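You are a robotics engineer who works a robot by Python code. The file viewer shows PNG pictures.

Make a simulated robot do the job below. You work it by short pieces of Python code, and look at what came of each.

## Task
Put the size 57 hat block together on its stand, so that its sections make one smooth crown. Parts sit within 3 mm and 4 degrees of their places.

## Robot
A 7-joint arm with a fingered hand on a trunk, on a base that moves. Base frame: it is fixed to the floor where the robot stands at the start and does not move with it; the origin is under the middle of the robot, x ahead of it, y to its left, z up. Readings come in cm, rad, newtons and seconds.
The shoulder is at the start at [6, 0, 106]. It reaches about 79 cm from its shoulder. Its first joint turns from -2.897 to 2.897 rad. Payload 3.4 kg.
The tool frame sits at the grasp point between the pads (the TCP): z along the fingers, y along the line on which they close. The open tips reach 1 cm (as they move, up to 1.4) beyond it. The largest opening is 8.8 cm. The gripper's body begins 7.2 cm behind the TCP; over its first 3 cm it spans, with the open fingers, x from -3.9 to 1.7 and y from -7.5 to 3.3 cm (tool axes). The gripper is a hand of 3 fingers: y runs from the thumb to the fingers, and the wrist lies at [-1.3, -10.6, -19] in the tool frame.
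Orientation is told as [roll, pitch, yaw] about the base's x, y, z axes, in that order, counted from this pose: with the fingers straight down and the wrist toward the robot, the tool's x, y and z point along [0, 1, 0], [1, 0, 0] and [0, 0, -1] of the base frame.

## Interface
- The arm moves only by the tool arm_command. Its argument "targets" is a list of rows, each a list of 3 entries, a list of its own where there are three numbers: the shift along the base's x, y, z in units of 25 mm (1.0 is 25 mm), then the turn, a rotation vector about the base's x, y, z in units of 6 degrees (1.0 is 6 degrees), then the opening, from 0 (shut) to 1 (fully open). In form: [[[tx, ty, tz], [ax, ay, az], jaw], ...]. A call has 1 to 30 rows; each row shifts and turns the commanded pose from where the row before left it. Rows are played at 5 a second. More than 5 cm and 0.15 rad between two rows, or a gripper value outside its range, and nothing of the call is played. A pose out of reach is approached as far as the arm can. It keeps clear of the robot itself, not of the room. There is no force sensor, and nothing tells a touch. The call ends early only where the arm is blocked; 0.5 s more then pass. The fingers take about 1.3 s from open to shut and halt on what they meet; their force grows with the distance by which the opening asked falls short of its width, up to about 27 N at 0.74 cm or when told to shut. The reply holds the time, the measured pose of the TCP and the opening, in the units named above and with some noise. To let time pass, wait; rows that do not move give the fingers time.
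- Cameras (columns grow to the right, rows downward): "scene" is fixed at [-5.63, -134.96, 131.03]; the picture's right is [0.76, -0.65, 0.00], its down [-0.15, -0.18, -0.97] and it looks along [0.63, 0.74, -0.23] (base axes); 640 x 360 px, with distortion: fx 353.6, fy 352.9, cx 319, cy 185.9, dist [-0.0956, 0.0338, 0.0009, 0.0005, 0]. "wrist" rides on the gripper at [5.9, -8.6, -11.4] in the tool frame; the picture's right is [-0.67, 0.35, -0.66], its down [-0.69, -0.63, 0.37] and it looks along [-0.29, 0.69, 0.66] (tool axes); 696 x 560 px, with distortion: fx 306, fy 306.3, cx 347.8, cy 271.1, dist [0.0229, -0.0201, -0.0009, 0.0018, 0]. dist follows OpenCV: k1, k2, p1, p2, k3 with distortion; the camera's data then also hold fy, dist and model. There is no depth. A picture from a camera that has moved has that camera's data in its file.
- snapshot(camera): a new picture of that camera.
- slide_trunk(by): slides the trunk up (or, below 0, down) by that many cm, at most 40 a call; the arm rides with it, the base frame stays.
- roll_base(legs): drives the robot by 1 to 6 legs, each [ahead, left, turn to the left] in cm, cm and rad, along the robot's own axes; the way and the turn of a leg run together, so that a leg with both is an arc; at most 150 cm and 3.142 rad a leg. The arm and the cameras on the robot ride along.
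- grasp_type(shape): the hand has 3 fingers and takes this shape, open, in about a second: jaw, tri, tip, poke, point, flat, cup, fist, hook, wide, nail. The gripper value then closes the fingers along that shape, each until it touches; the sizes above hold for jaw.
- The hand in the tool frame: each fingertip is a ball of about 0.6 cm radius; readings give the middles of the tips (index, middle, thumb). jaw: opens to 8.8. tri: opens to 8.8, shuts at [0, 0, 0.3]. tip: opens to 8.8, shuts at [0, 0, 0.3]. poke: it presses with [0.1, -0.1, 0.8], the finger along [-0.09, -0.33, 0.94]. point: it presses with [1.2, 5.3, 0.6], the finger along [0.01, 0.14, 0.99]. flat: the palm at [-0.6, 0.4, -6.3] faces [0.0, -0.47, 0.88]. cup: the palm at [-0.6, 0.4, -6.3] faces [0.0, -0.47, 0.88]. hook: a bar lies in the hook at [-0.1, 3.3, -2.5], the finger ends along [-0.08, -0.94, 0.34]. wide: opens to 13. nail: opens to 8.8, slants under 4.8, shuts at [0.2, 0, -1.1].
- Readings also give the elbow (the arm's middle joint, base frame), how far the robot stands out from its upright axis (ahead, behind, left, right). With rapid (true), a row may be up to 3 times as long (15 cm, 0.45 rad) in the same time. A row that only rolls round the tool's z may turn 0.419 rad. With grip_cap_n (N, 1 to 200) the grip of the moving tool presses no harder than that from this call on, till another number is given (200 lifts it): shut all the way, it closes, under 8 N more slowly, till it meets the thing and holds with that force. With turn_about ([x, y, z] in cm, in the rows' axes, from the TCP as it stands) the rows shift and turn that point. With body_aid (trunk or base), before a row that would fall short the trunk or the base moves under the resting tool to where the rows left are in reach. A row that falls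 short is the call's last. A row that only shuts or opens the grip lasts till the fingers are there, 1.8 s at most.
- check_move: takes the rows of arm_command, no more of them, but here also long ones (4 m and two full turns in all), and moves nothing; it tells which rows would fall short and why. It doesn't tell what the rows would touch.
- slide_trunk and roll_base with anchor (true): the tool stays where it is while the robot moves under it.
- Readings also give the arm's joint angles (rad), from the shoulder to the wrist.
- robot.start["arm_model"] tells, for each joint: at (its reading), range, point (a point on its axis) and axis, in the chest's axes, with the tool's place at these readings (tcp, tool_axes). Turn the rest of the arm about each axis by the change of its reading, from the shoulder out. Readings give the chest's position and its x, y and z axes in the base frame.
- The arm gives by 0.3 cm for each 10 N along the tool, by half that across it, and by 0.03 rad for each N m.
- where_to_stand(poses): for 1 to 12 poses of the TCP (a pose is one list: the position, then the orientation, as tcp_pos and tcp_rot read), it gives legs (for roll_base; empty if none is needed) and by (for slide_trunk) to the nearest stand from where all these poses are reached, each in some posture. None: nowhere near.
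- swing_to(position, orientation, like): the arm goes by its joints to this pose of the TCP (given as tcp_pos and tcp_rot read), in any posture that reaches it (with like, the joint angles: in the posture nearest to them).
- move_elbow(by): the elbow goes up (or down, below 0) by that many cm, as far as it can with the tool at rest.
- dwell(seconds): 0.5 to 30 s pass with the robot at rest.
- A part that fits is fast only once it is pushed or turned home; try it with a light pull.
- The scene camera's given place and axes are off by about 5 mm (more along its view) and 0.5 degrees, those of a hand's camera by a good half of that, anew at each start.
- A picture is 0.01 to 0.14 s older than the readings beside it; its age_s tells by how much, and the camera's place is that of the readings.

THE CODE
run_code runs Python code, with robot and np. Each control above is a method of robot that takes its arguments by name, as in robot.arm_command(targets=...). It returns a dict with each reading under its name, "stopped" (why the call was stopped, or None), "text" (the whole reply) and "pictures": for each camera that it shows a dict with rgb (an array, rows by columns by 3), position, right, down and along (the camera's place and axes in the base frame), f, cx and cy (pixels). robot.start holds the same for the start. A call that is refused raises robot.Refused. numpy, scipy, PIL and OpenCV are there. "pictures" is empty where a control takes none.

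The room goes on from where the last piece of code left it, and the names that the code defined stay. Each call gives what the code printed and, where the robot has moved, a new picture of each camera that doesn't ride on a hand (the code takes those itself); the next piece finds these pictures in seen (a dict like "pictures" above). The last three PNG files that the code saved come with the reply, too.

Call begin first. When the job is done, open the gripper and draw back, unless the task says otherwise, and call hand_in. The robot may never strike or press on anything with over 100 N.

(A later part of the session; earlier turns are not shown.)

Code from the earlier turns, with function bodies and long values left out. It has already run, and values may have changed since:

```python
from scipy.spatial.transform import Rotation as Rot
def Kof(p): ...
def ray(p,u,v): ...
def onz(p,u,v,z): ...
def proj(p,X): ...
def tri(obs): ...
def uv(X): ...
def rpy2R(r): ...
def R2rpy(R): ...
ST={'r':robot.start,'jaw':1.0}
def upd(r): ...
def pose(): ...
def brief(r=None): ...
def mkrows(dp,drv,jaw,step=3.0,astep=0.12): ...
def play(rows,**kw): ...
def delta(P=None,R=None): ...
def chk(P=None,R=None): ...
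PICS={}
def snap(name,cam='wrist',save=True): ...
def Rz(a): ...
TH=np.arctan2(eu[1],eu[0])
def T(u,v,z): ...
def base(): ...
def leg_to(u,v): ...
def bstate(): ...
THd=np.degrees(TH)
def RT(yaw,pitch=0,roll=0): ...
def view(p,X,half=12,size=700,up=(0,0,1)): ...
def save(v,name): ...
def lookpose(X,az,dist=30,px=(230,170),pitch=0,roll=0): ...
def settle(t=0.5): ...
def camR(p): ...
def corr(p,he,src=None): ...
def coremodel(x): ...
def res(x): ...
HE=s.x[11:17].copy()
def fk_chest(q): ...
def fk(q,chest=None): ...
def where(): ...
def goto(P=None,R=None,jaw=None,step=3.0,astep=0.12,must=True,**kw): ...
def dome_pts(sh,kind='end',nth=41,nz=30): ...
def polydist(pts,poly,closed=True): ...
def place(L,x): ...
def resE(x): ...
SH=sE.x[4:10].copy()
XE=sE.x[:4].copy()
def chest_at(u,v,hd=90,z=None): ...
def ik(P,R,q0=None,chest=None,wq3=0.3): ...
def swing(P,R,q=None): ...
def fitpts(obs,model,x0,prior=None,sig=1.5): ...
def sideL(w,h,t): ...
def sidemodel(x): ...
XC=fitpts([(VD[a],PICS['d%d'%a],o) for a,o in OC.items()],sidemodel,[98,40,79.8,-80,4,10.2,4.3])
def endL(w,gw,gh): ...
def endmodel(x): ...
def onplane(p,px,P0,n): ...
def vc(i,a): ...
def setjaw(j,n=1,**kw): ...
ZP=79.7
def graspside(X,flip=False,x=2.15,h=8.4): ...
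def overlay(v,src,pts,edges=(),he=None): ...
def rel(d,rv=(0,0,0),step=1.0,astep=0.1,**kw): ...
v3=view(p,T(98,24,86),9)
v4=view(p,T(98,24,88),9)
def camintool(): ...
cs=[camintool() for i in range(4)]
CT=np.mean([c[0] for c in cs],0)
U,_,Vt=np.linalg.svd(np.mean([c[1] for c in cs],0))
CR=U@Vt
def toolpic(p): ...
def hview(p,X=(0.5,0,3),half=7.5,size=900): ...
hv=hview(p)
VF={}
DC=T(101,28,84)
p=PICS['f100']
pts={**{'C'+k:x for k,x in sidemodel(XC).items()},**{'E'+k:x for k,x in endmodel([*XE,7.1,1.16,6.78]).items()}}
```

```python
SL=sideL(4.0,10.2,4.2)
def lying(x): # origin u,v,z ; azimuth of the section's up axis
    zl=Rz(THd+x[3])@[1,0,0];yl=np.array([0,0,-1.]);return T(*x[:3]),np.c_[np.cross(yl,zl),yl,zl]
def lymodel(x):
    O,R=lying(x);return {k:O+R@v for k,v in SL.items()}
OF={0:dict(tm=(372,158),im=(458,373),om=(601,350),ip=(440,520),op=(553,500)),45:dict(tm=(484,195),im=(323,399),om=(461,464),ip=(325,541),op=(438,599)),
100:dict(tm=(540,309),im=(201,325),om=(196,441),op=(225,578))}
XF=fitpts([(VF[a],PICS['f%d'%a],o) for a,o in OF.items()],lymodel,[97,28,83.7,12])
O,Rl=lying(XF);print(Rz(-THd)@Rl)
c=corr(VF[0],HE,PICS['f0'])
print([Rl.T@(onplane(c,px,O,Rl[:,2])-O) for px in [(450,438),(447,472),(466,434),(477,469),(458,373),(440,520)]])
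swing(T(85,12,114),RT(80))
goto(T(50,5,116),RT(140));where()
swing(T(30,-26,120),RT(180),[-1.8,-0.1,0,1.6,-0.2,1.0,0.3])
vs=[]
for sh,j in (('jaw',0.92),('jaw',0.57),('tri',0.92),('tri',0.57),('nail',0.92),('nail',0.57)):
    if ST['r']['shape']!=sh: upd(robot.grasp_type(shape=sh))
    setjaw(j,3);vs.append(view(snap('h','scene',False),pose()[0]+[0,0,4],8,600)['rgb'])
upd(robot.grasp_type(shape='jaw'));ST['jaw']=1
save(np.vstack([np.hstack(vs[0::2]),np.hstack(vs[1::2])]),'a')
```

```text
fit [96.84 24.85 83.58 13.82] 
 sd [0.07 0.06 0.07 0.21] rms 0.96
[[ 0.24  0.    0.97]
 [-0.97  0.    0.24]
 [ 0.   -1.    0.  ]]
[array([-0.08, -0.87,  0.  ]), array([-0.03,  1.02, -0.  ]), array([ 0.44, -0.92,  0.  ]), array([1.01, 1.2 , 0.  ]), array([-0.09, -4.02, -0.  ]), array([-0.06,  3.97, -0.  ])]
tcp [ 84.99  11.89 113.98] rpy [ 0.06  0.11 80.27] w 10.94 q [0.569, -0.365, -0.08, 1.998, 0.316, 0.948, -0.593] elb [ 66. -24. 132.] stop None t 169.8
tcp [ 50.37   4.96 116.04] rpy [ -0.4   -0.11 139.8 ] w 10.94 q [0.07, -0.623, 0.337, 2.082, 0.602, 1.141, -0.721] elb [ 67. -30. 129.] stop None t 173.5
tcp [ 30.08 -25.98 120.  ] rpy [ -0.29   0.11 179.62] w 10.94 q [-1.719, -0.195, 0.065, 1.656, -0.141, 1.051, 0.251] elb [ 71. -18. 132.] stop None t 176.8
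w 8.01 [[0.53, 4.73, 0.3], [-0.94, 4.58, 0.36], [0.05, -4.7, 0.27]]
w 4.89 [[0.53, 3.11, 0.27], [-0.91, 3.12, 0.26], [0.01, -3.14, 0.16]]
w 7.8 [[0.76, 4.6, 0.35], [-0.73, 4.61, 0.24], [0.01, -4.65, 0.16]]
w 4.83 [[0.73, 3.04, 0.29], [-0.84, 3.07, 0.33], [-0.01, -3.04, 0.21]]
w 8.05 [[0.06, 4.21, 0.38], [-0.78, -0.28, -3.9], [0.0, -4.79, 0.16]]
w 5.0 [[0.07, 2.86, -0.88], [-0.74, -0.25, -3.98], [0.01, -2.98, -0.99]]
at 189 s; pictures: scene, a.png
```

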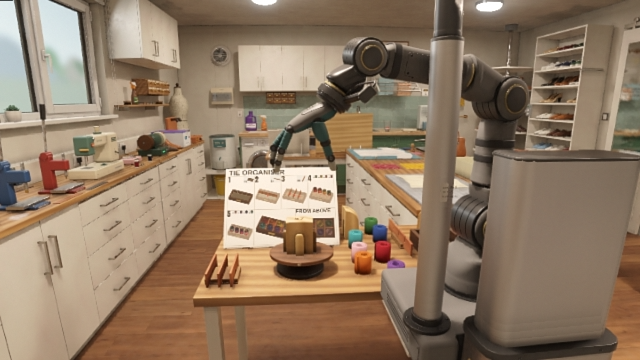

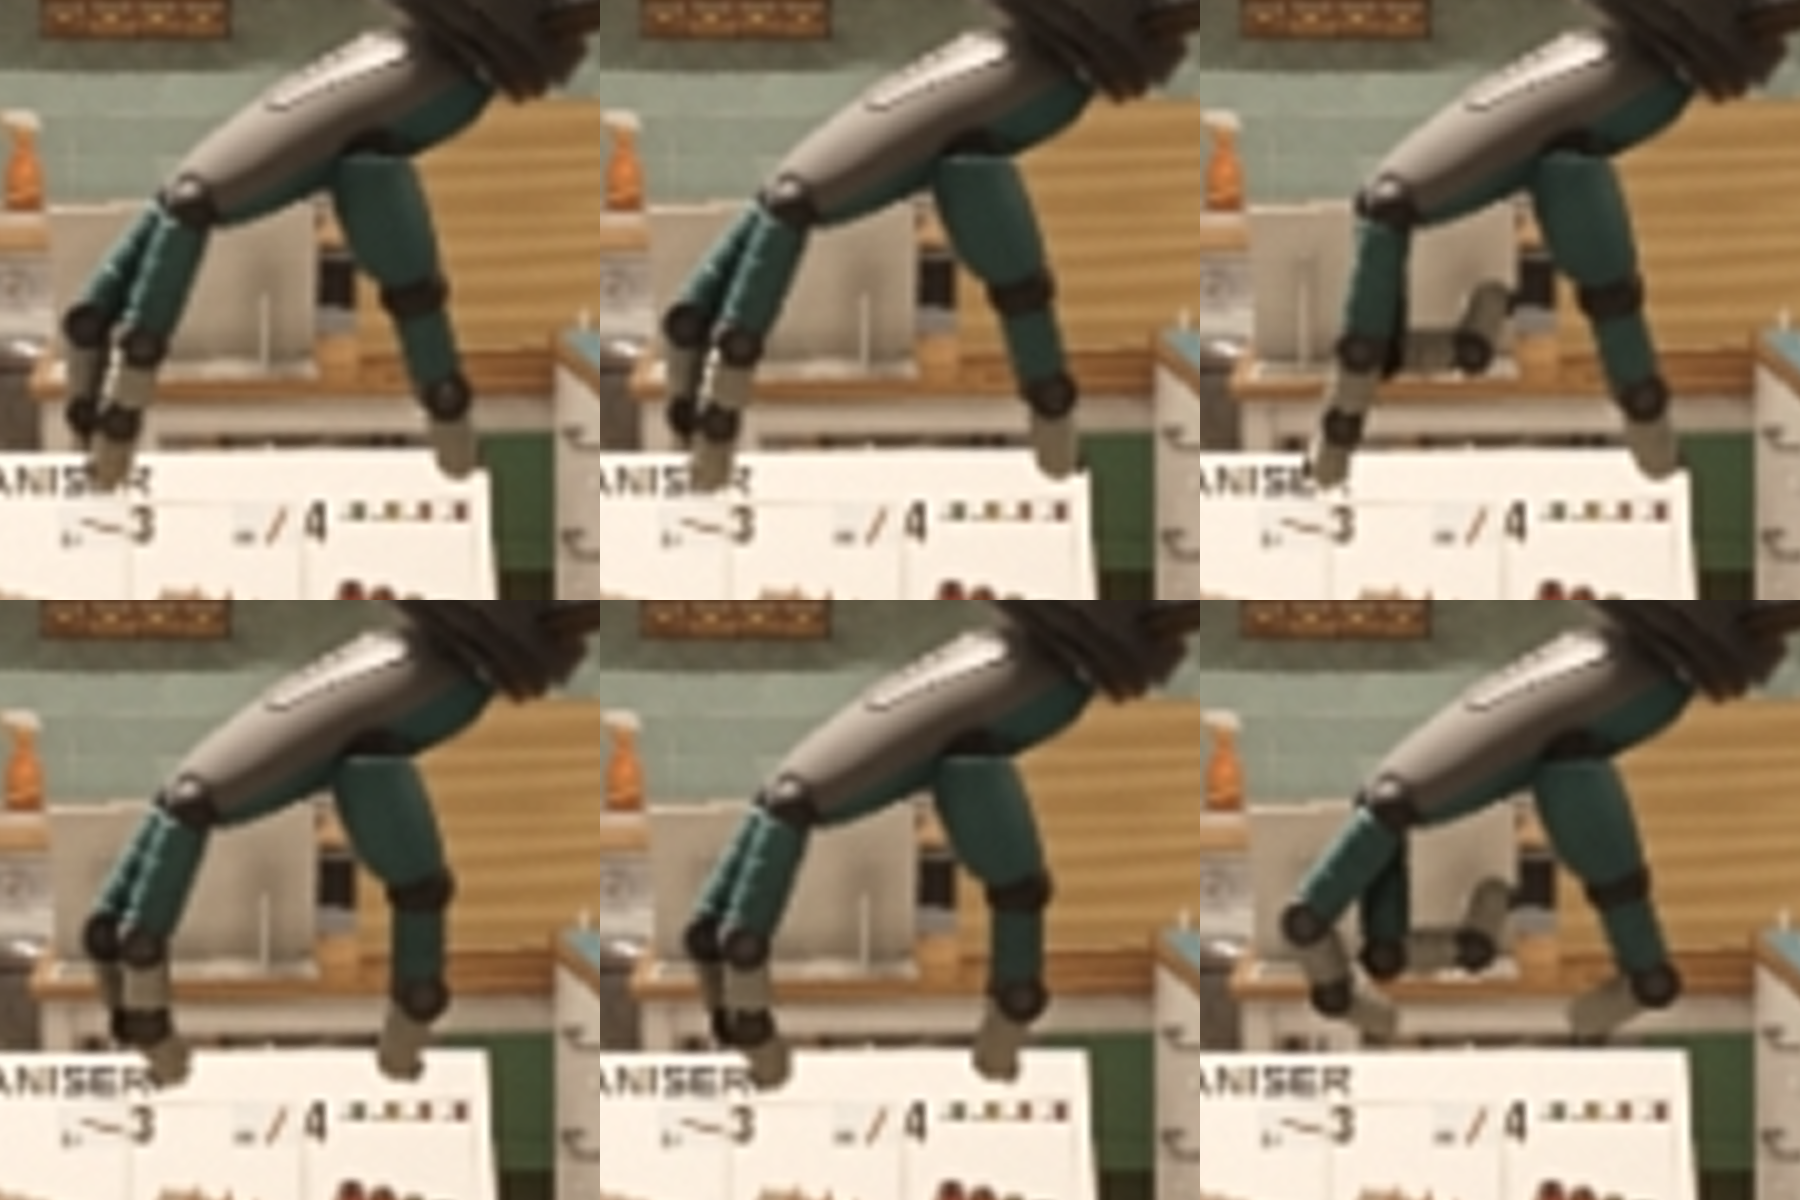

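```python
goto(T(50,5,116),RT(140));where()
swing(T(75,15,112),RT(90))
upd(robot.roll_base(legs=[leg_to(69,-34)]));bstate()
l=leg_to(104,-34);l[2]=float(TH+np.pi/2-base()[2]);upd(robot.roll_base(legs=[l]));bstate();where()
phi=np.radians(55)
zt=np.array([0,np.cos(phi),-np.sin(phi)]);yt=np.array([-1.,0,0]);Gl=np.c_[np.cross(yt,zt),yt,zt]
gl=np.array([2.3,-2.15,5.8])-0.27*zt
O,Rl=lying(XF);PG=O+Rl@gl;RG=Rl@Gl
print(uv(PG),Rz(-THd)@RG)
q=None
for P,R in [(PG-RG[:,2]*10,RG),(PG,RG)]+[(PG+T(-4,0,1.5)-T(0,0,0),Rot.from_rotvec(Rl[:,0]*np.radians(a)).as_matrix()@RG) for a in (0,30,60,90)]:
    q,e1,e2=ik(P,R,q);print(q,e1,e2,uv(fk(q)[2][3]),uv(fk(q)[2][5]))
print(Rz(-THd)@Rot.from_rotvec(Rl[:,0]*np.radians(90)).as_matrix()@Rl)
```

```text
tcp [ 50.12   5.22 116.16] rpy [  0.29   0.11 140.6 ] w 8.12 q [-1.372, -0.681, -0.504, 2.059, -0.335, 1.049, 0.049] elb [ 83. -19. 128.] stop None t 193.7
tcp [ 75.02  15.03 112.07] rpy [-0.17 -0.17 90.01] w 8.12 q [0.236, -0.417, -0.063, 2.103, 0.208, 0.841, -0.391] elb [ 67. -25. 131.] stop None t 197.8
base uv [ 69.1  -33.95] hd 90.0107709845736 [45.5, 27.9, 26.1, 26.1] None
base uv [104.25 -33.58] hd 90.35454566165208 [45.6, 27.9, 28.0, 26.9] None
tcp [110.31   5.48 112.06] rpy [-0.17 -0.23 90.41] w 8.12 q [0.234, -0.417, -0.063, 2.103, 0.208, 0.841, -0.389] elb [103. -35. 132.] stop None t 202.4
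[103.24  24.05  85.88] [[-0.56 -0.24 -0.8 ]
 [-0.14  0.97 -0.2 ]
 [ 0.82  0.   -0.57]]
[ 0.51  1.13  0.03  0.96  1.13  1.32 -0.87] 0.0 0.0 [116.18  -5.69 114.04] [129.53  19.61 101.47]
[ 0.38  1.06  0.01  1.31  1.31  1.14 -1.11] 0.0 0.0 [112.96  -4.82 115.66] [121.57  17.65  95.73]
[ 0.3   0.98  0.    1.41  1.37  1.09 -1.12] 0.0 0.0 [110.84  -5.02 117.65] [117.57  17.65  97.23]
[ 0.15  0.71 -0.    1.64  1.2   0.62 -1.21] 0.0 0.0 [106.96  -8.2  123.52] [110.67  15.96 104.05]
[-0.13  0.58 -0.08  1.78  0.5   0.15 -0.66] 0.0 0.0 [102.11 -10.64 126.01] [101.39  13.67 106.4 ]
[-0.31  0.63 -0.02  1.81 -1.59  0.5   1.25] 0.0 0.0 [ 98.57 -10.39 125.11] [ 92.2   11.42 103.66]
[[ 0.24  0.97 -0.  ]
 [-0.97  0.24 -0.  ]
 [-0.    0.    1.  ]]
at 203 s; pictures: scene
```

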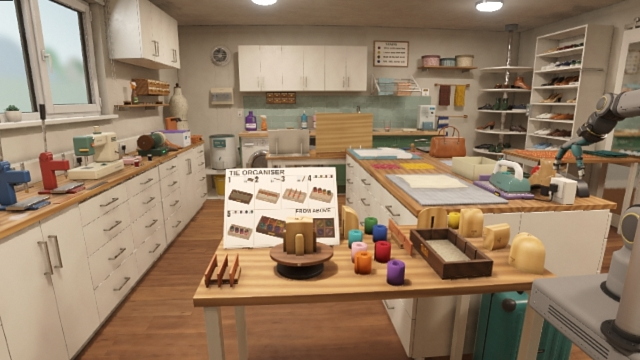

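```python
setjaw(0.85,2,grip_cap_n=200)
Ppre=PG-RG[:,2]*10
goto(Ppre+[0,0,10],RG);where()
goto(Ppre,RG,step=2);settle();where()
p=snap('g1');v=view(p,O+Rl@[2,0,5],10);save(overlay(v,p,lymodel(XF)),'a')
```

```text
w 7.34 [[0.51, 4.32, 0.36], [-0.86, 4.35, 0.26], [-0.03, -4.45, 0.18]]
tcp [110.94  26.19 101.69] rpy [ 55.12   0.11 103.82] w 7.33 q [0.417, 0.96, -0.148, 0.941, 1.234, 1.459, -0.698] elb [114.  -7. 118.] stop None t 207.9
tcp [111.41  25.84  91.47] rpy [ 55.06   0.17 103.82] w 7.33 q [0.447, 1.134, -0.11, 0.967, 1.246, 1.374, -0.888] elb [115.  -5. 114.] stop None t 210.7
at 211 s; pictures: scene, g1.png, a.png
```

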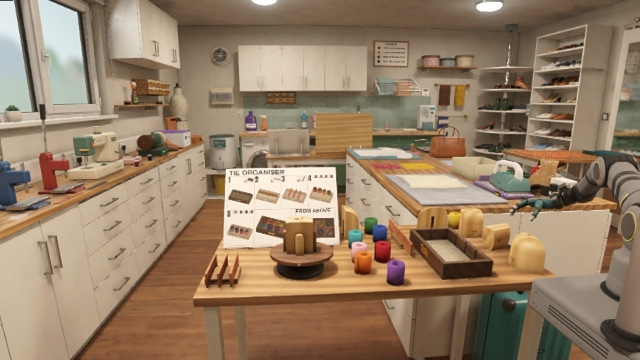

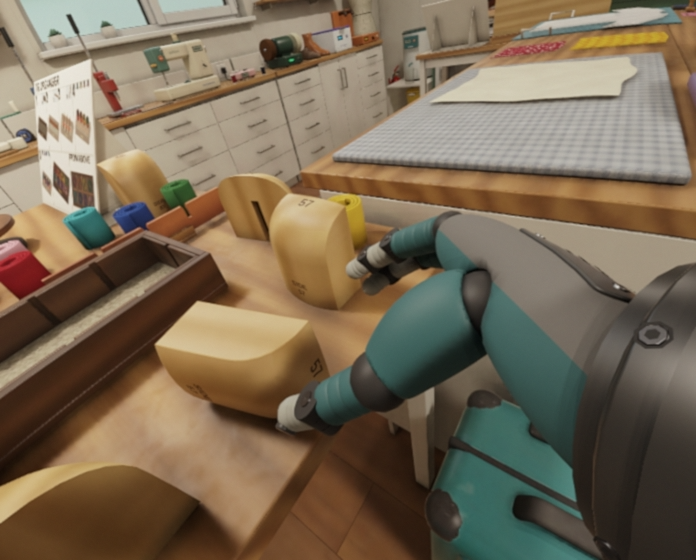

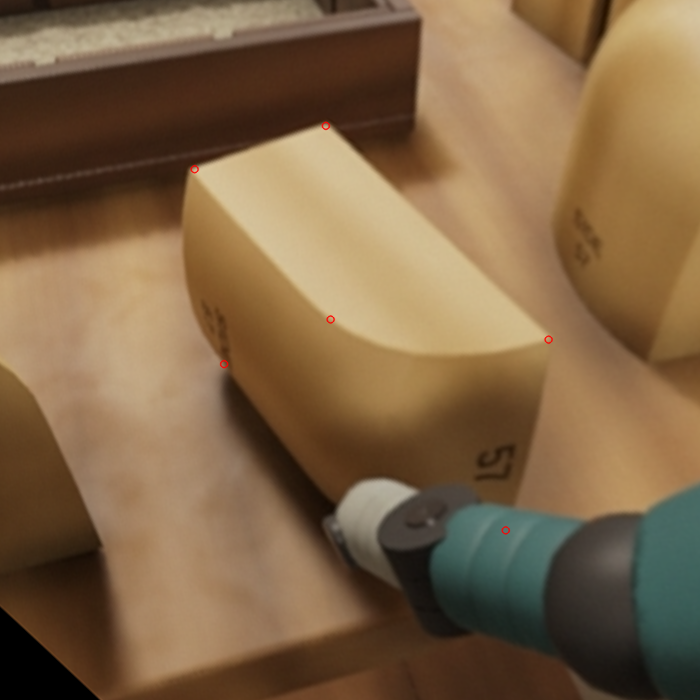

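```python
goto(PG-RG[:,2]*3,RG,step=1.5);goto(PG,RG,step=0.8);settle();where();print(uv(PG))
p=snap('g2');v=view(p,O+Rl@[2,-1,5],8);save([overlay(v,p,lymodel(XF)),view(snap('s','scene',False),PG,12)],'a')
```

```text
tcp [103.33  24.02  85.65] rpy [ 54.95  -0.34 103.7 ] w 7.33 q [0.333, 1.07, -0.056, 1.306, 1.363, 1.171, -1.126] elb [113.  -5. 116.] stop None t 214.0
[103.24  24.05  85.88]
at 214 s; pictures: scene, g2.png, a.png
```

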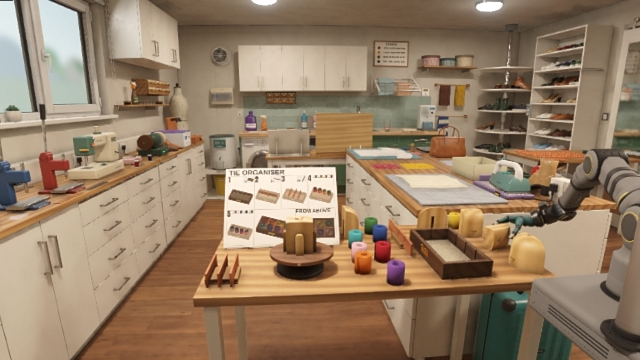

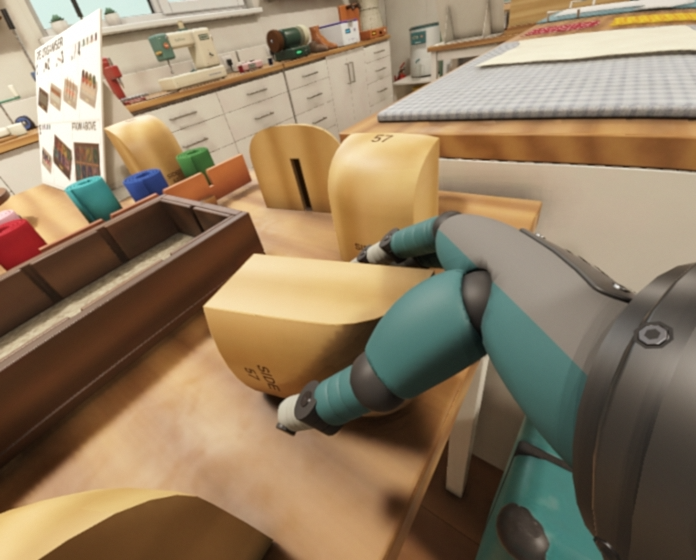

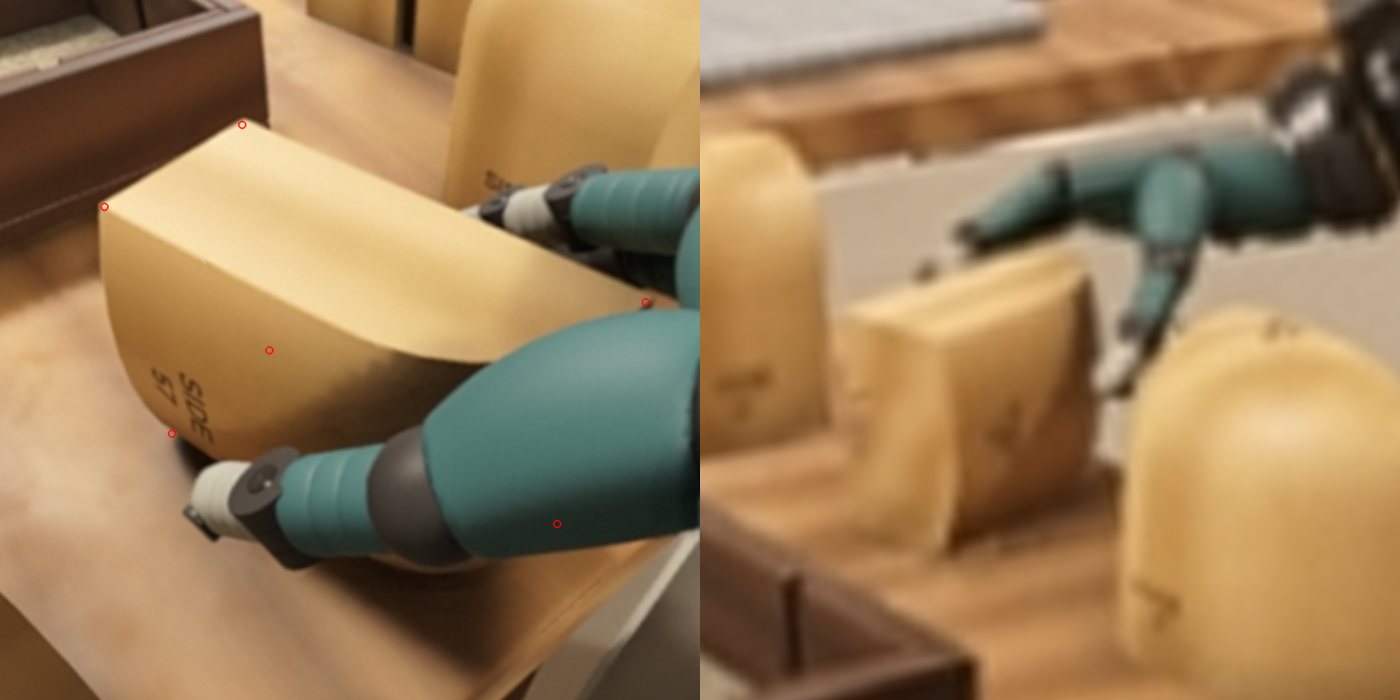

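```python
rel((0,0,0.42))
setjaw(0.62,2);setjaw(0.0,3);where()
h0=hview(snap('k0',save=False),(0,0,1),9,600)
rel((-1,0,0.7),step=0.4);settle();where();print(ST['r']['fingertips'])
h1=hview(snap('k1',save=False),(0,0,1),9,600)
settle(5);print(ST['r']['fingertips'])
h2=hview(snap('k2',save=False),(0,0,1),9,600)
save([h0,h1,h2],'a')
```

```text
w 5.63 [[0.48, 3.25, 0.29], [-0.83, 3.26, 0.28], [-0.07, -3.4, 0.31]]
w 3.49 [[0.43, 2.54, 0.3], [-0.93, 2.6, 0.3], [0.13, -2.72, 0.3]]
tcp [103.18  24.02  86.18] rpy [ 54.95  -0.34 103.7 ] w 3.49 q [0.333, 1.058, -0.056, 1.311, 1.36, 1.173, -1.121] elb [112.  -5. 116.] stop None t 217.4
tcp [102.17  23.91  86.9 ] rpy [ 54.77  -0.4  103.82] w 3.41 q [0.319, 1.023, -0.047, 1.349, 1.367, 1.154, -1.119] elb [112.  -5. 116.] stop None t 219.1
[[0.43, 2.54, 0.3], [-1.03, 2.53, 0.41], [-0.01, -2.7, 0.35]]
[[0.43, 2.54, 0.3], [-1.03, 2.53, 0.41], [-0.01, -2.7, 0.35]]
at 224 s; pictures: scene, a.png
```

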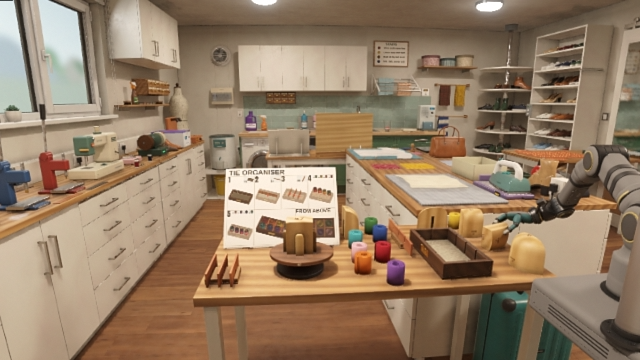

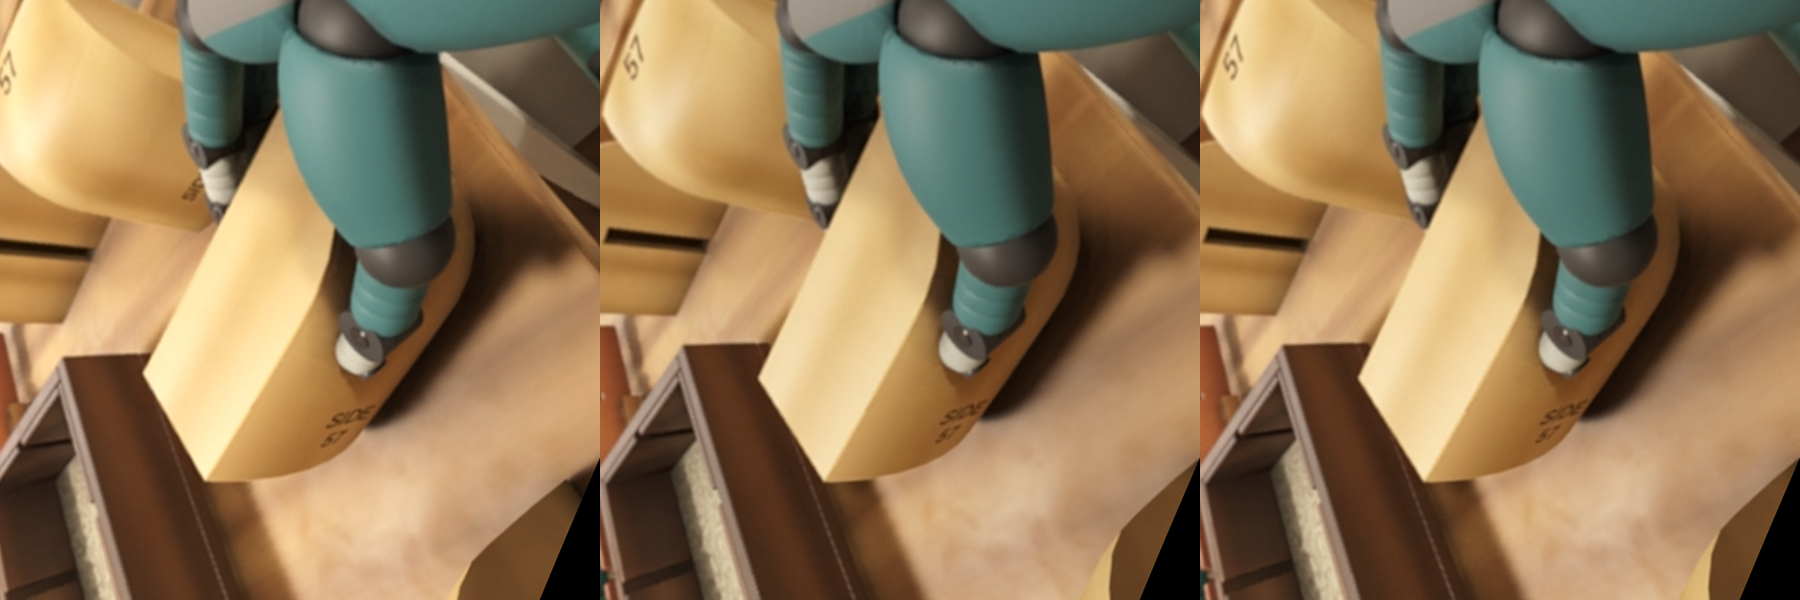

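```python
rel((-1.5,0,0.7),step=0.4);settle();where()
h3=hview(snap('k3',save=False),(0,0,1),9,600)
ax=Rl[:,0]
PS,_=dome_pts(SH,'side')
def lowest(P,R,G=Gl,g=gl): # lowest z of the held section
    return (P+((PS-g)@G)@R.T)[:,2].min()
def turn_to(a,clear,uvt,astep=0.05):
    R=Rot.from_rotvec(ax*np.radians(a)).as_matrix()@RG
    P=T(*uvt,0);P[2]=ZP+clear-lowest(P,R)
    goto(P,R,step=0.7,astep=astep);return P,R
for a in (10,20,30): turn_to(a,1.3,(100.5-a*0.04,23.7-a*0.01))
settle();where();print(ST['r']['fingertips'])
h4=hview(snap('k4',save=False),(0,0,1),9,600)
save([h3,h4,view(snap('s','scene',False),pose()[0],12,600)],'a')
```

```text
tcp [100.8   24.15  87.53] rpy [ 54.77  -0.29 103.76] w 3.41 q [0.298, 0.993, -0.035, 1.379, 1.375, 1.129, -1.114] elb [111.  -5. 118.] stop None t 226.0
tcp [99.27 23.53 89.37] rpy [ 25.15  -0.06 104.11] w 3.4 q [0.059, 0.654, -0.122, 1.665, 1.232, 0.686, -1.182] elb [105.  -9. 125.] stop None t 230.3
[[0.43, 2.54, 0.3], [-1.03, 2.53, 0.41], [-0.01, -2.7, 0.35]]
at 230 s; pictures: scene, a.png
```

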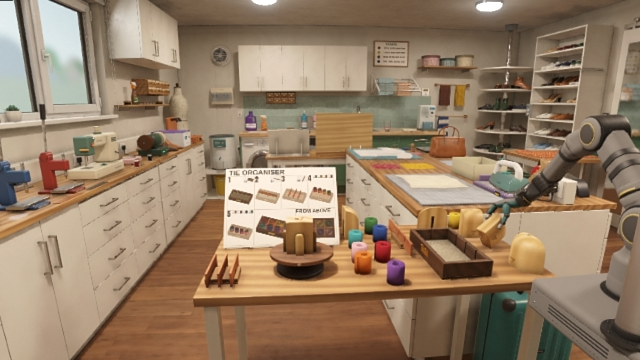

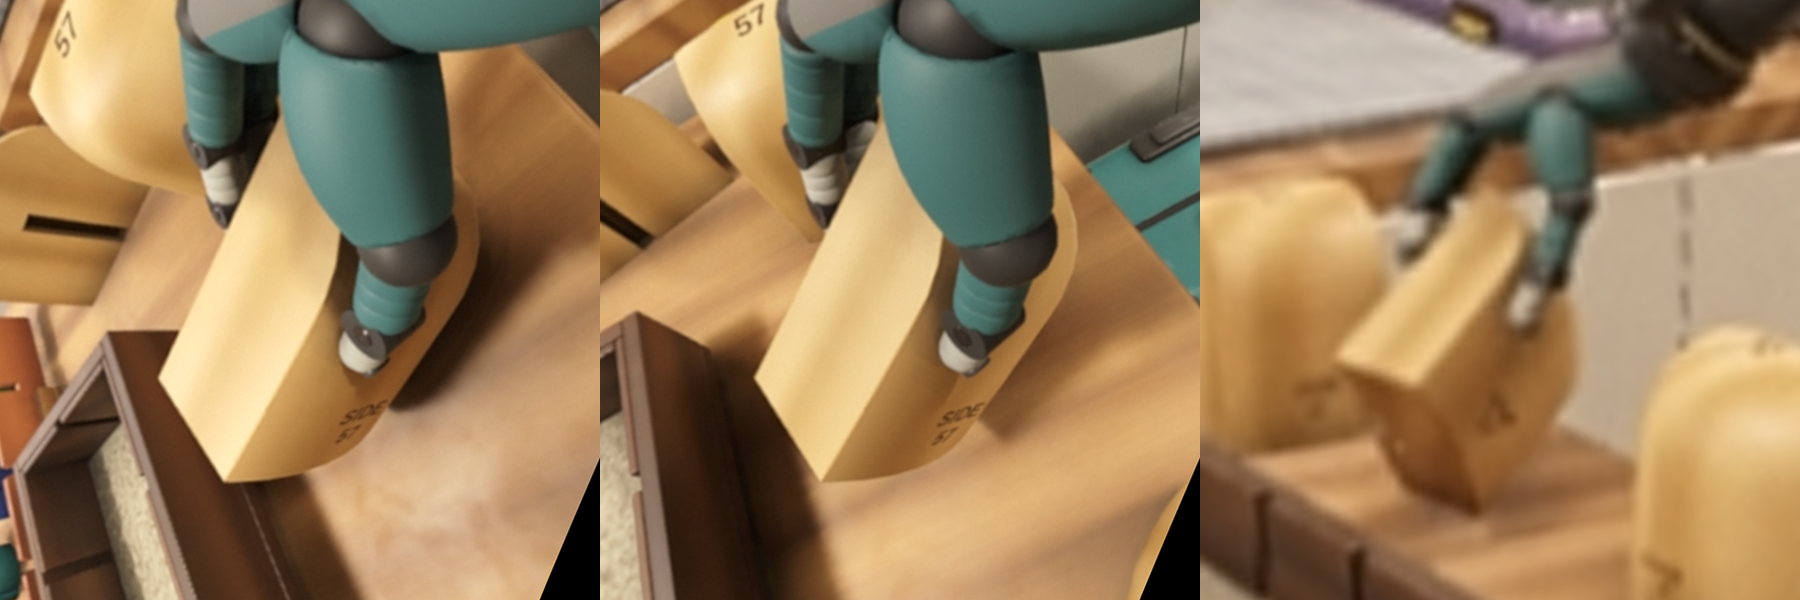

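```python
for a in (40,50,60): turn_to(a,1.2,(99.0,23.5));where()
h5=hview(snap('k5',save=False),(0,0,1),9,600)
for a in (68,76,83,90): turn_to(a,1.2,(98.0,23.5),astep=0.035);where()
settle();print(ST['r']['fingertips'])
h6=hview(snap('k6',save=False),(0,0,1),9,600)
save([h5,h6,view(snap('s','scene',False),pose()[0],14,600)],'a')
```

```text
tcp [98.9  23.3  89.72] rpy [ 15.18   0.29 103.99] w 3.4 q [-0.047, 0.585, -0.162, 1.724, 1.136, 0.527, -1.141] elb [104. -10. 126.] stop None t 231.4
tcp [99.19 23.36 89.46] rpy [  4.7   -0.52 103.59] w 3.4 q [-0.166, 0.541, -0.211, 1.777, 1.033, 0.356, -1.089] elb [102. -11. 127.] stop None t 233.5
tcp [99.03 23.66 89.47] rpy [ -4.87   0.29 103.76] w 3.4 q [-0.384, 0.55, -0.379, 1.792, 0.846, 0.258, -0.904] elb [ 99. -12. 126.] stop None t 234.9
tcp [98.03 23.43 88.84] rpy [-13.29  -0.17 103.76] w 3.4 q [-0.639, 0.604, -0.574, 1.819, 0.737, 0.171, -0.745] elb [ 95. -13. 126.] stop None t 236.5
tcp [97.85 23.42 88.46] rpy [-20.91  -0.06 103.7 ] w 3.36 q [-0.853, 0.705, -0.773, 1.819, 0.682, 0.152, -0.627] elb [ 92. -14. 124.] stop None t 237.6
tcp [98.15 23.68 87.72] rpy [-27.96   0.29 103.7 ] w 3.35 q [-1.002, 0.838, -0.918, 1.808, 0.663, 0.15, -0.541] elb [ 88. -15. 122.] stop None t 239.0
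tcp [97.87 23.51 86.96] rpy [-34.89   0.06 103.88] w 3.35 q [-1.134, 0.984, -1.03, 1.813, 0.667, 0.141, -0.457] elb [ 85. -16. 119.] stop None t 240.2
[[0.66, 2.39, 0.3], [-0.84, 2.5, 0.26], [0.02, -2.85, 0.3]]
at 241 s; pictures: scene, a.png
```

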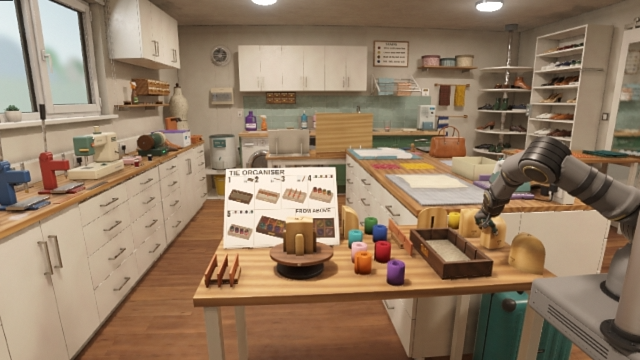

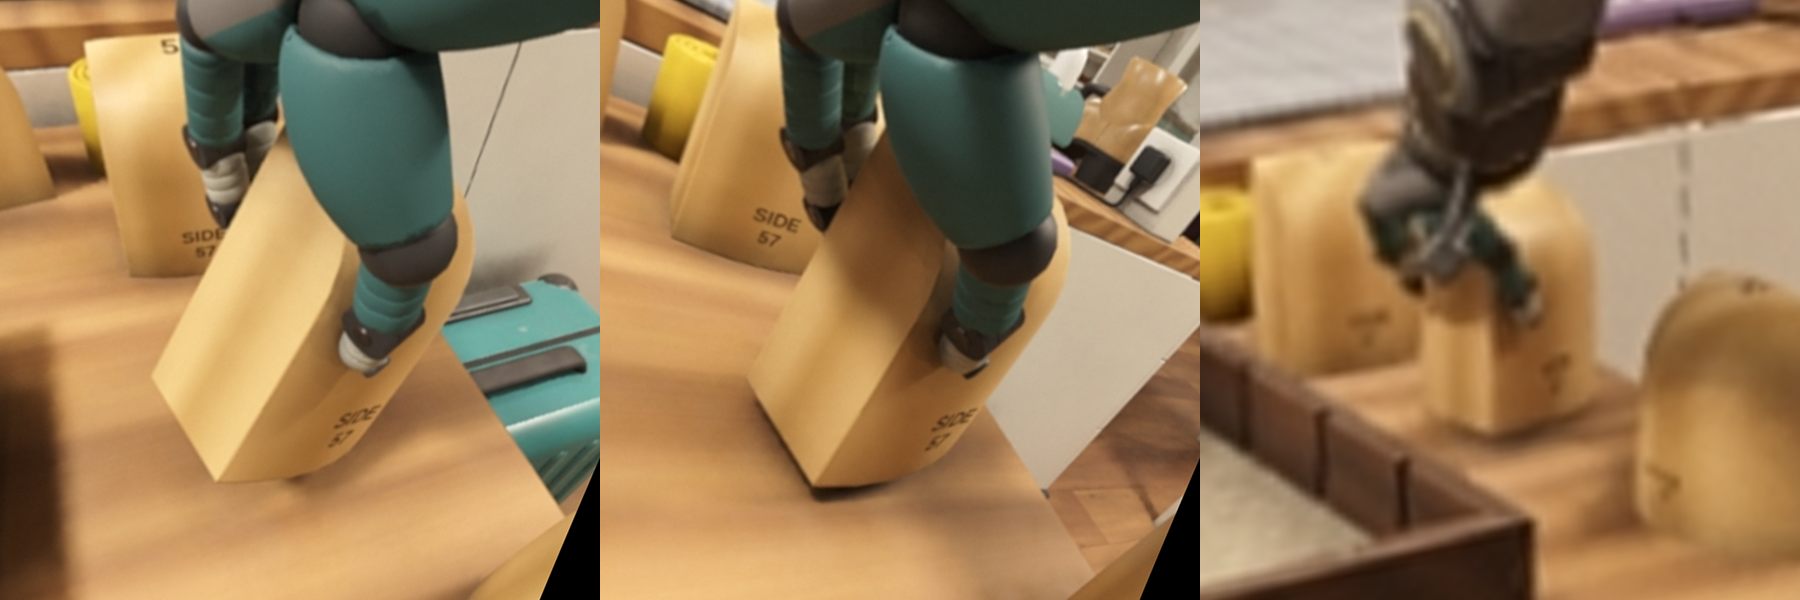

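```python
rel((0,0,-0.7),step=0.3);settle();where();h0=hview(snap('k7',save=False),(0,0,1),9,600)
rel((0,0,-0.45),step=0.2);settle();where();h1=hview(snap('k8',save=False),(0,0,1),9,600)
save([h0,h1],'a')
```

```text
tcp [97.96 23.44 86.18] rpy [-34.89   0.06 103.88] w 3.35 q [-1.122, 0.998, -1.011, 1.808, 0.67, 0.127, -0.454] elb [ 85. -15. 119.] stop None t 242.2
tcp [97.87 23.39 86.  ] rpy [-35.01  -0.11 103.99] w 3.3 q [-1.122, 1.009, -1.009, 1.806, 0.674, 0.124, -0.447] elb [ 84. -15. 118.] stop None t 243.5
at 243 s; pictures: scene, a.png
```

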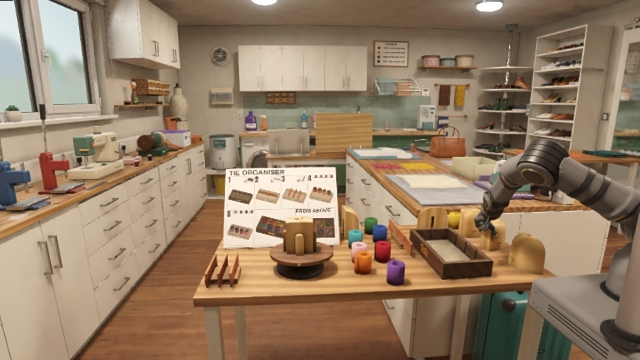

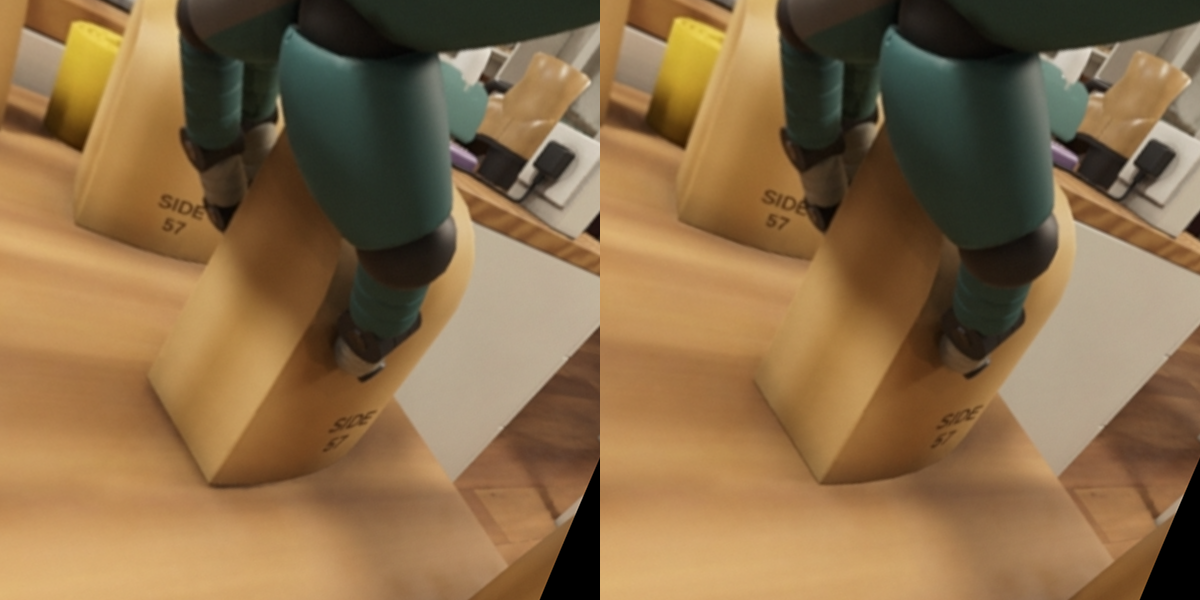

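```python
setjaw(0.6,2);setjaw(0.85,2)
P,R=pose();goto(P-R[:,2]*9,R,step=1.5);where()
goto(pose()[0]+[0,0,8],R);where()
swing(T(103,12,106),RT(80))
DC=T(100,24,85);VG={}
for az in (125,85,50):
    P,R=lookpose(DC,az,30);P[2]+=3
    print(chk(P,R).split('fingertips')[0][:100])
    goto(P,R);settle();where();snap('n%d'%az,save=False);VG[az]=view(PICS['n%d'%az],DC,9,600)
save([VG[125],VG[85],VG[50]],'a')
```

```text
w 5.42 [[0.46, 3.15, 0.32], [-0.86, 3.36, 0.28], [0.06, -3.47, 0.3]]
w 7.56 [[0.64, 4.31, 0.44], [-1.0, 4.37, 0.29], [-0.01, -4.41, 0.26]]
tcp [92.9  22.4  93.18] rpy [-35.01  -0.06 104.05] w 7.56 q [-1.363, 1.019, -1.269, 1.766, 0.665, 0.393, -0.374] elb [ 83. -20. 119.] stop None t 248.2
tcp [ 93.05  22.08 101.59] rpy [-35.01  -0.06 104.05] w 7.56 q [-1.428, 0.904, -1.429, 1.7, 0.557, 0.567, -0.387] elb [ 84. -22. 122.] stop None t 249.3
tcp [103.09  12.   106.01] rpy [-0.06 -0.11 80.16] w 7.56 q [-0.061, -0.178, -0.01, 2.094, -0.246, 0.606, 0.386] elb [104. -29. 132.] stop None t 251.9
every row is in reach

tcp [114.45  16.79  97.77] rpy [  0.    -0.23 110.35] w 7.56 q [0.108, 0.276, -0.344, 1.868, 0.878, 0.709, -1.368] elb [106. -18. 130.] stop None t 254.5
every row is in reach

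tcp [106.47   9.03  97.77] rpy [ 0.11  0.29 70.82] w 7.56 q [-0.01, -0.152, -0.023, 2.351, -0.553, 0.38, 0.787] elb [104. -28. 132.] stop None t 256.8
every row is in reach

tcp [97.04  8.   98.09] rpy [ 0.11  0.06 35.64] w 7.56 q [-0.112, 0.054, 0.37, 2.122, -0.792, 1.031, 1.88] elb [102. -23. 132.] stop None t 259.7
at 260 s; pictures: scene, a.png
```

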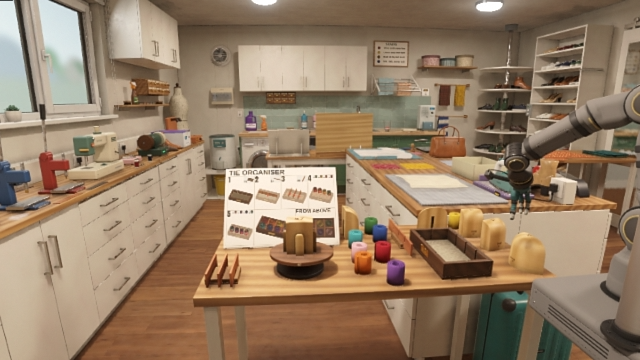

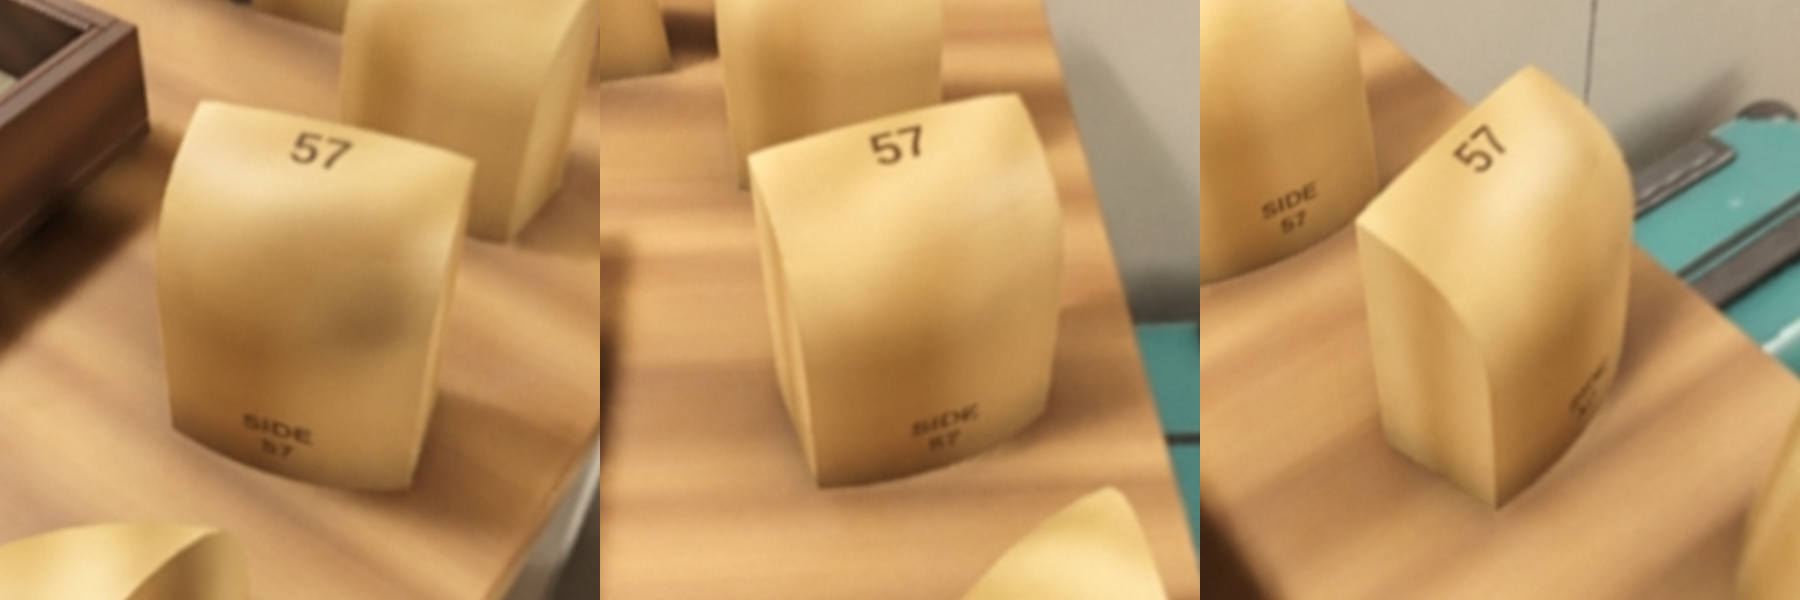

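```python
def side4(x): return {k:place(v,x)[0] for k,v in SL.items()}
OG={125:dict(tm=(200,101),tp=(476,160),om=(173,427),op=(411,487)),85:dict(tm=(148,157),tp=(418,94),om=(218,486),op=(444,412)),
50:dict(tm=(156,219),tp=(331,66),im=(186,443),om=(296,510))}
XD=fitpts([(VG[a],PICS['n%d'%a],o) for a,o in OG.items()],side4,[99,26,79.7,-76])
def thick(kind,h):
    a,b,h0,H,n,m=SH;r=(1-(h/H)**m)**(1/n);return b*r-2.8 if kind=='side' else a*r-4
def topgrasp(kind,thumb,hin=7.9,beta=6):
    """TCP position and axes in the section's frame"""
    b=np.radians(beta);out=np.array([np.cos(b),0,-np.sin(b)]);zt=np.array([-np.sin(b),0,-np.cos(b)])
    pin=np.array([-0.6,0,hin]);hs=np.linspace(4,10.2,200);prof=np.c_[[thick(kind,h) for h in hs],np.zeros(200),hs]
    for L in np.arange(8,3,-0.01):
        if np.linalg.norm(prof-(pin+L*out),axis=1).min()<0.6: break
    yt=out if thumb=='inner' else -out
    G=np.c_[np.cross(yt,zt),yt,zt]
    return pin+L/2*out-0.28*zt+0.1*G[:,0],G,L-1.2
def world(X,g,G): return place(g,X)[0],Rz(THd+X[3])@G
g,G,wd=topgrasp('side','outer',7.8,6);print(g,wd)
XD[2]=ZP;P,R=world(XD,g,G)
goto(P+[0,0,8],R);goto(P+[0,0,3],R,step=1.5);goto(P,R,step=0.8);settle();where();print(uv(P))
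p=snap('g2',save=False);v=view(p,P,8);save([overlay(v,p,side4(XD)),view(snap('s','scene',False),P,12)],'a')
```

```text
fit [ 99.78  26.02  79.78 -73.67] 
 sd [0.07 0.07 0.07 0.25] rms 0.86
[ 2.36 -0.1   7.77] 4.690000000000045
tcp [100.54  23.57  87.8 ] rpy [ -0.11  -5.61 106.34] w 7.56 q [0.483, 0.621, 0.536, 1.859, -0.574, 0.037, 0.141] elb [111. -11. 125.] stop None t 266.5
[100.35  23.73  87.47]
at 267 s; pictures: scene, a.png
```

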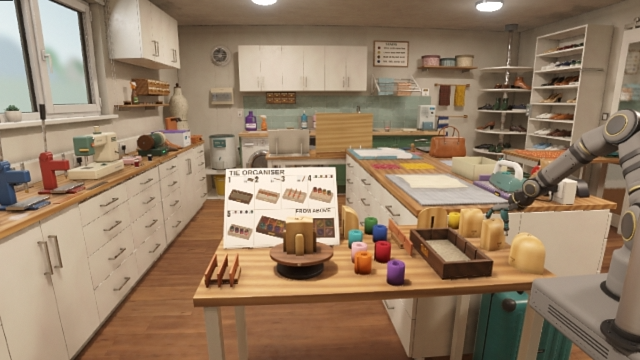

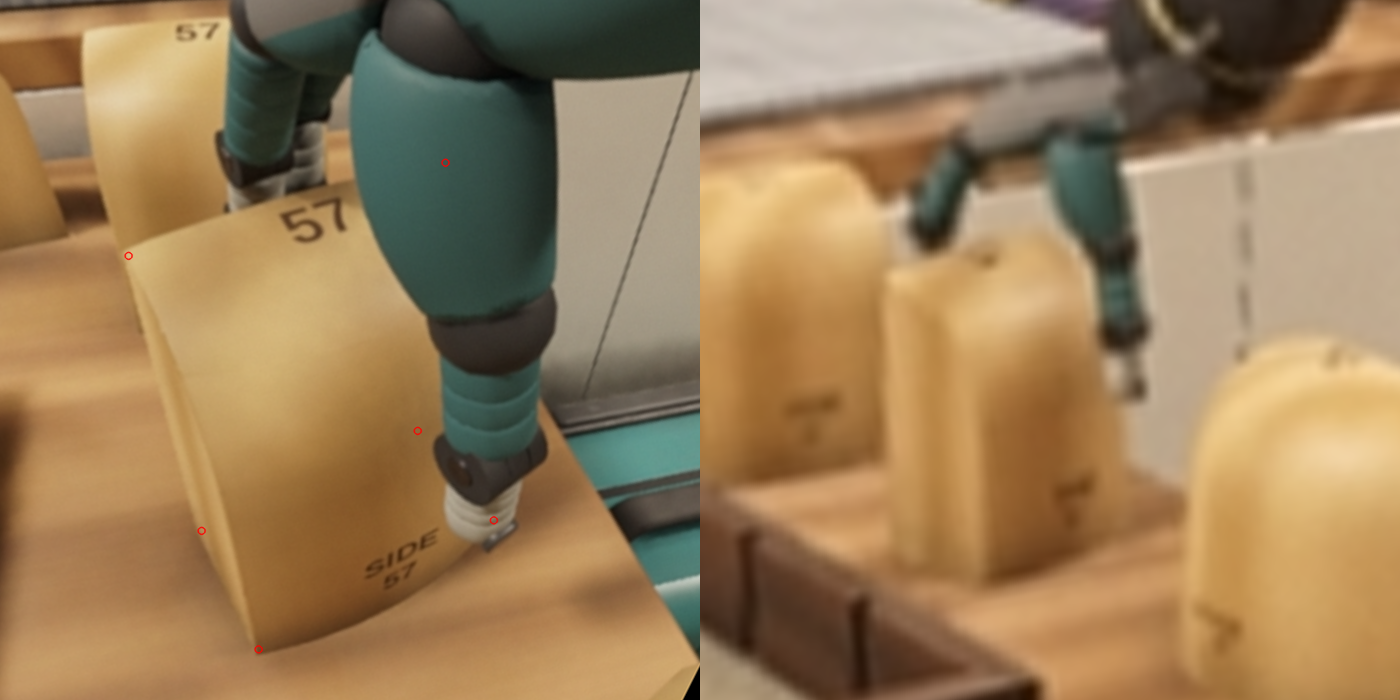

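```python
goto(P,R,step=0.5);settle();where()
setjaw(0.64,2);setjaw(0.0,3);where()
h0=hview(snap('k0',save=False),(0,0,2),9,600)
rel((0,0,0.8),step=0.4);settle();where();print(ST['r']['fingertips'])
h1=hview(snap('k1',save=False),(0,0,2),9,600)
settle(8);print(ST['r']['fingertips'])
h2=hview(snap('k2',save=False),(0,0,2),9,600)
save([h0,h1,h2],'a')
```

```text
tcp [100.34  23.84  87.3 ] rpy [ -0.34  -6.07 106.23] w 7.56 q [0.447, 0.625, 0.497, 1.855, -0.571, 0.012, 0.15] elb [111. -11. 125.] stop None t 267.7
w 5.66 [[0.51, 3.4, 0.42], [-0.92, 3.41, 0.38], [0.01, -3.4, 0.27]]
w 3.68 [[0.46, 2.64, 0.35], [-0.9, 2.61, 0.35], [0.0, -2.85, 0.28]]
tcp [100.33  23.83  87.34] rpy [ -0.34  -5.96 106.23] w 3.68 q [0.449, 0.625, 0.501, 1.854, -0.571, 0.017, 0.148] elb [110. -11. 125.] stop None t 270.5
tcp [100.12  23.92  88.07] rpy [ -0.34  -6.07 106.23] w 3.53 q [0.466, 0.614, 0.524, 1.854, -0.569, 0.035, 0.147] elb [111. -11. 126.] stop None t 271.9
[[0.46, 2.64, 0.35], [-0.9, 2.61, 0.35], [-0.01, -2.8, 0.28]]
[[0.4, 2.56, 0.25], [-1.0, 2.6, 0.33], [-0.01, -2.8, 0.28]]
at 280 s; pictures: scene, a.png
```

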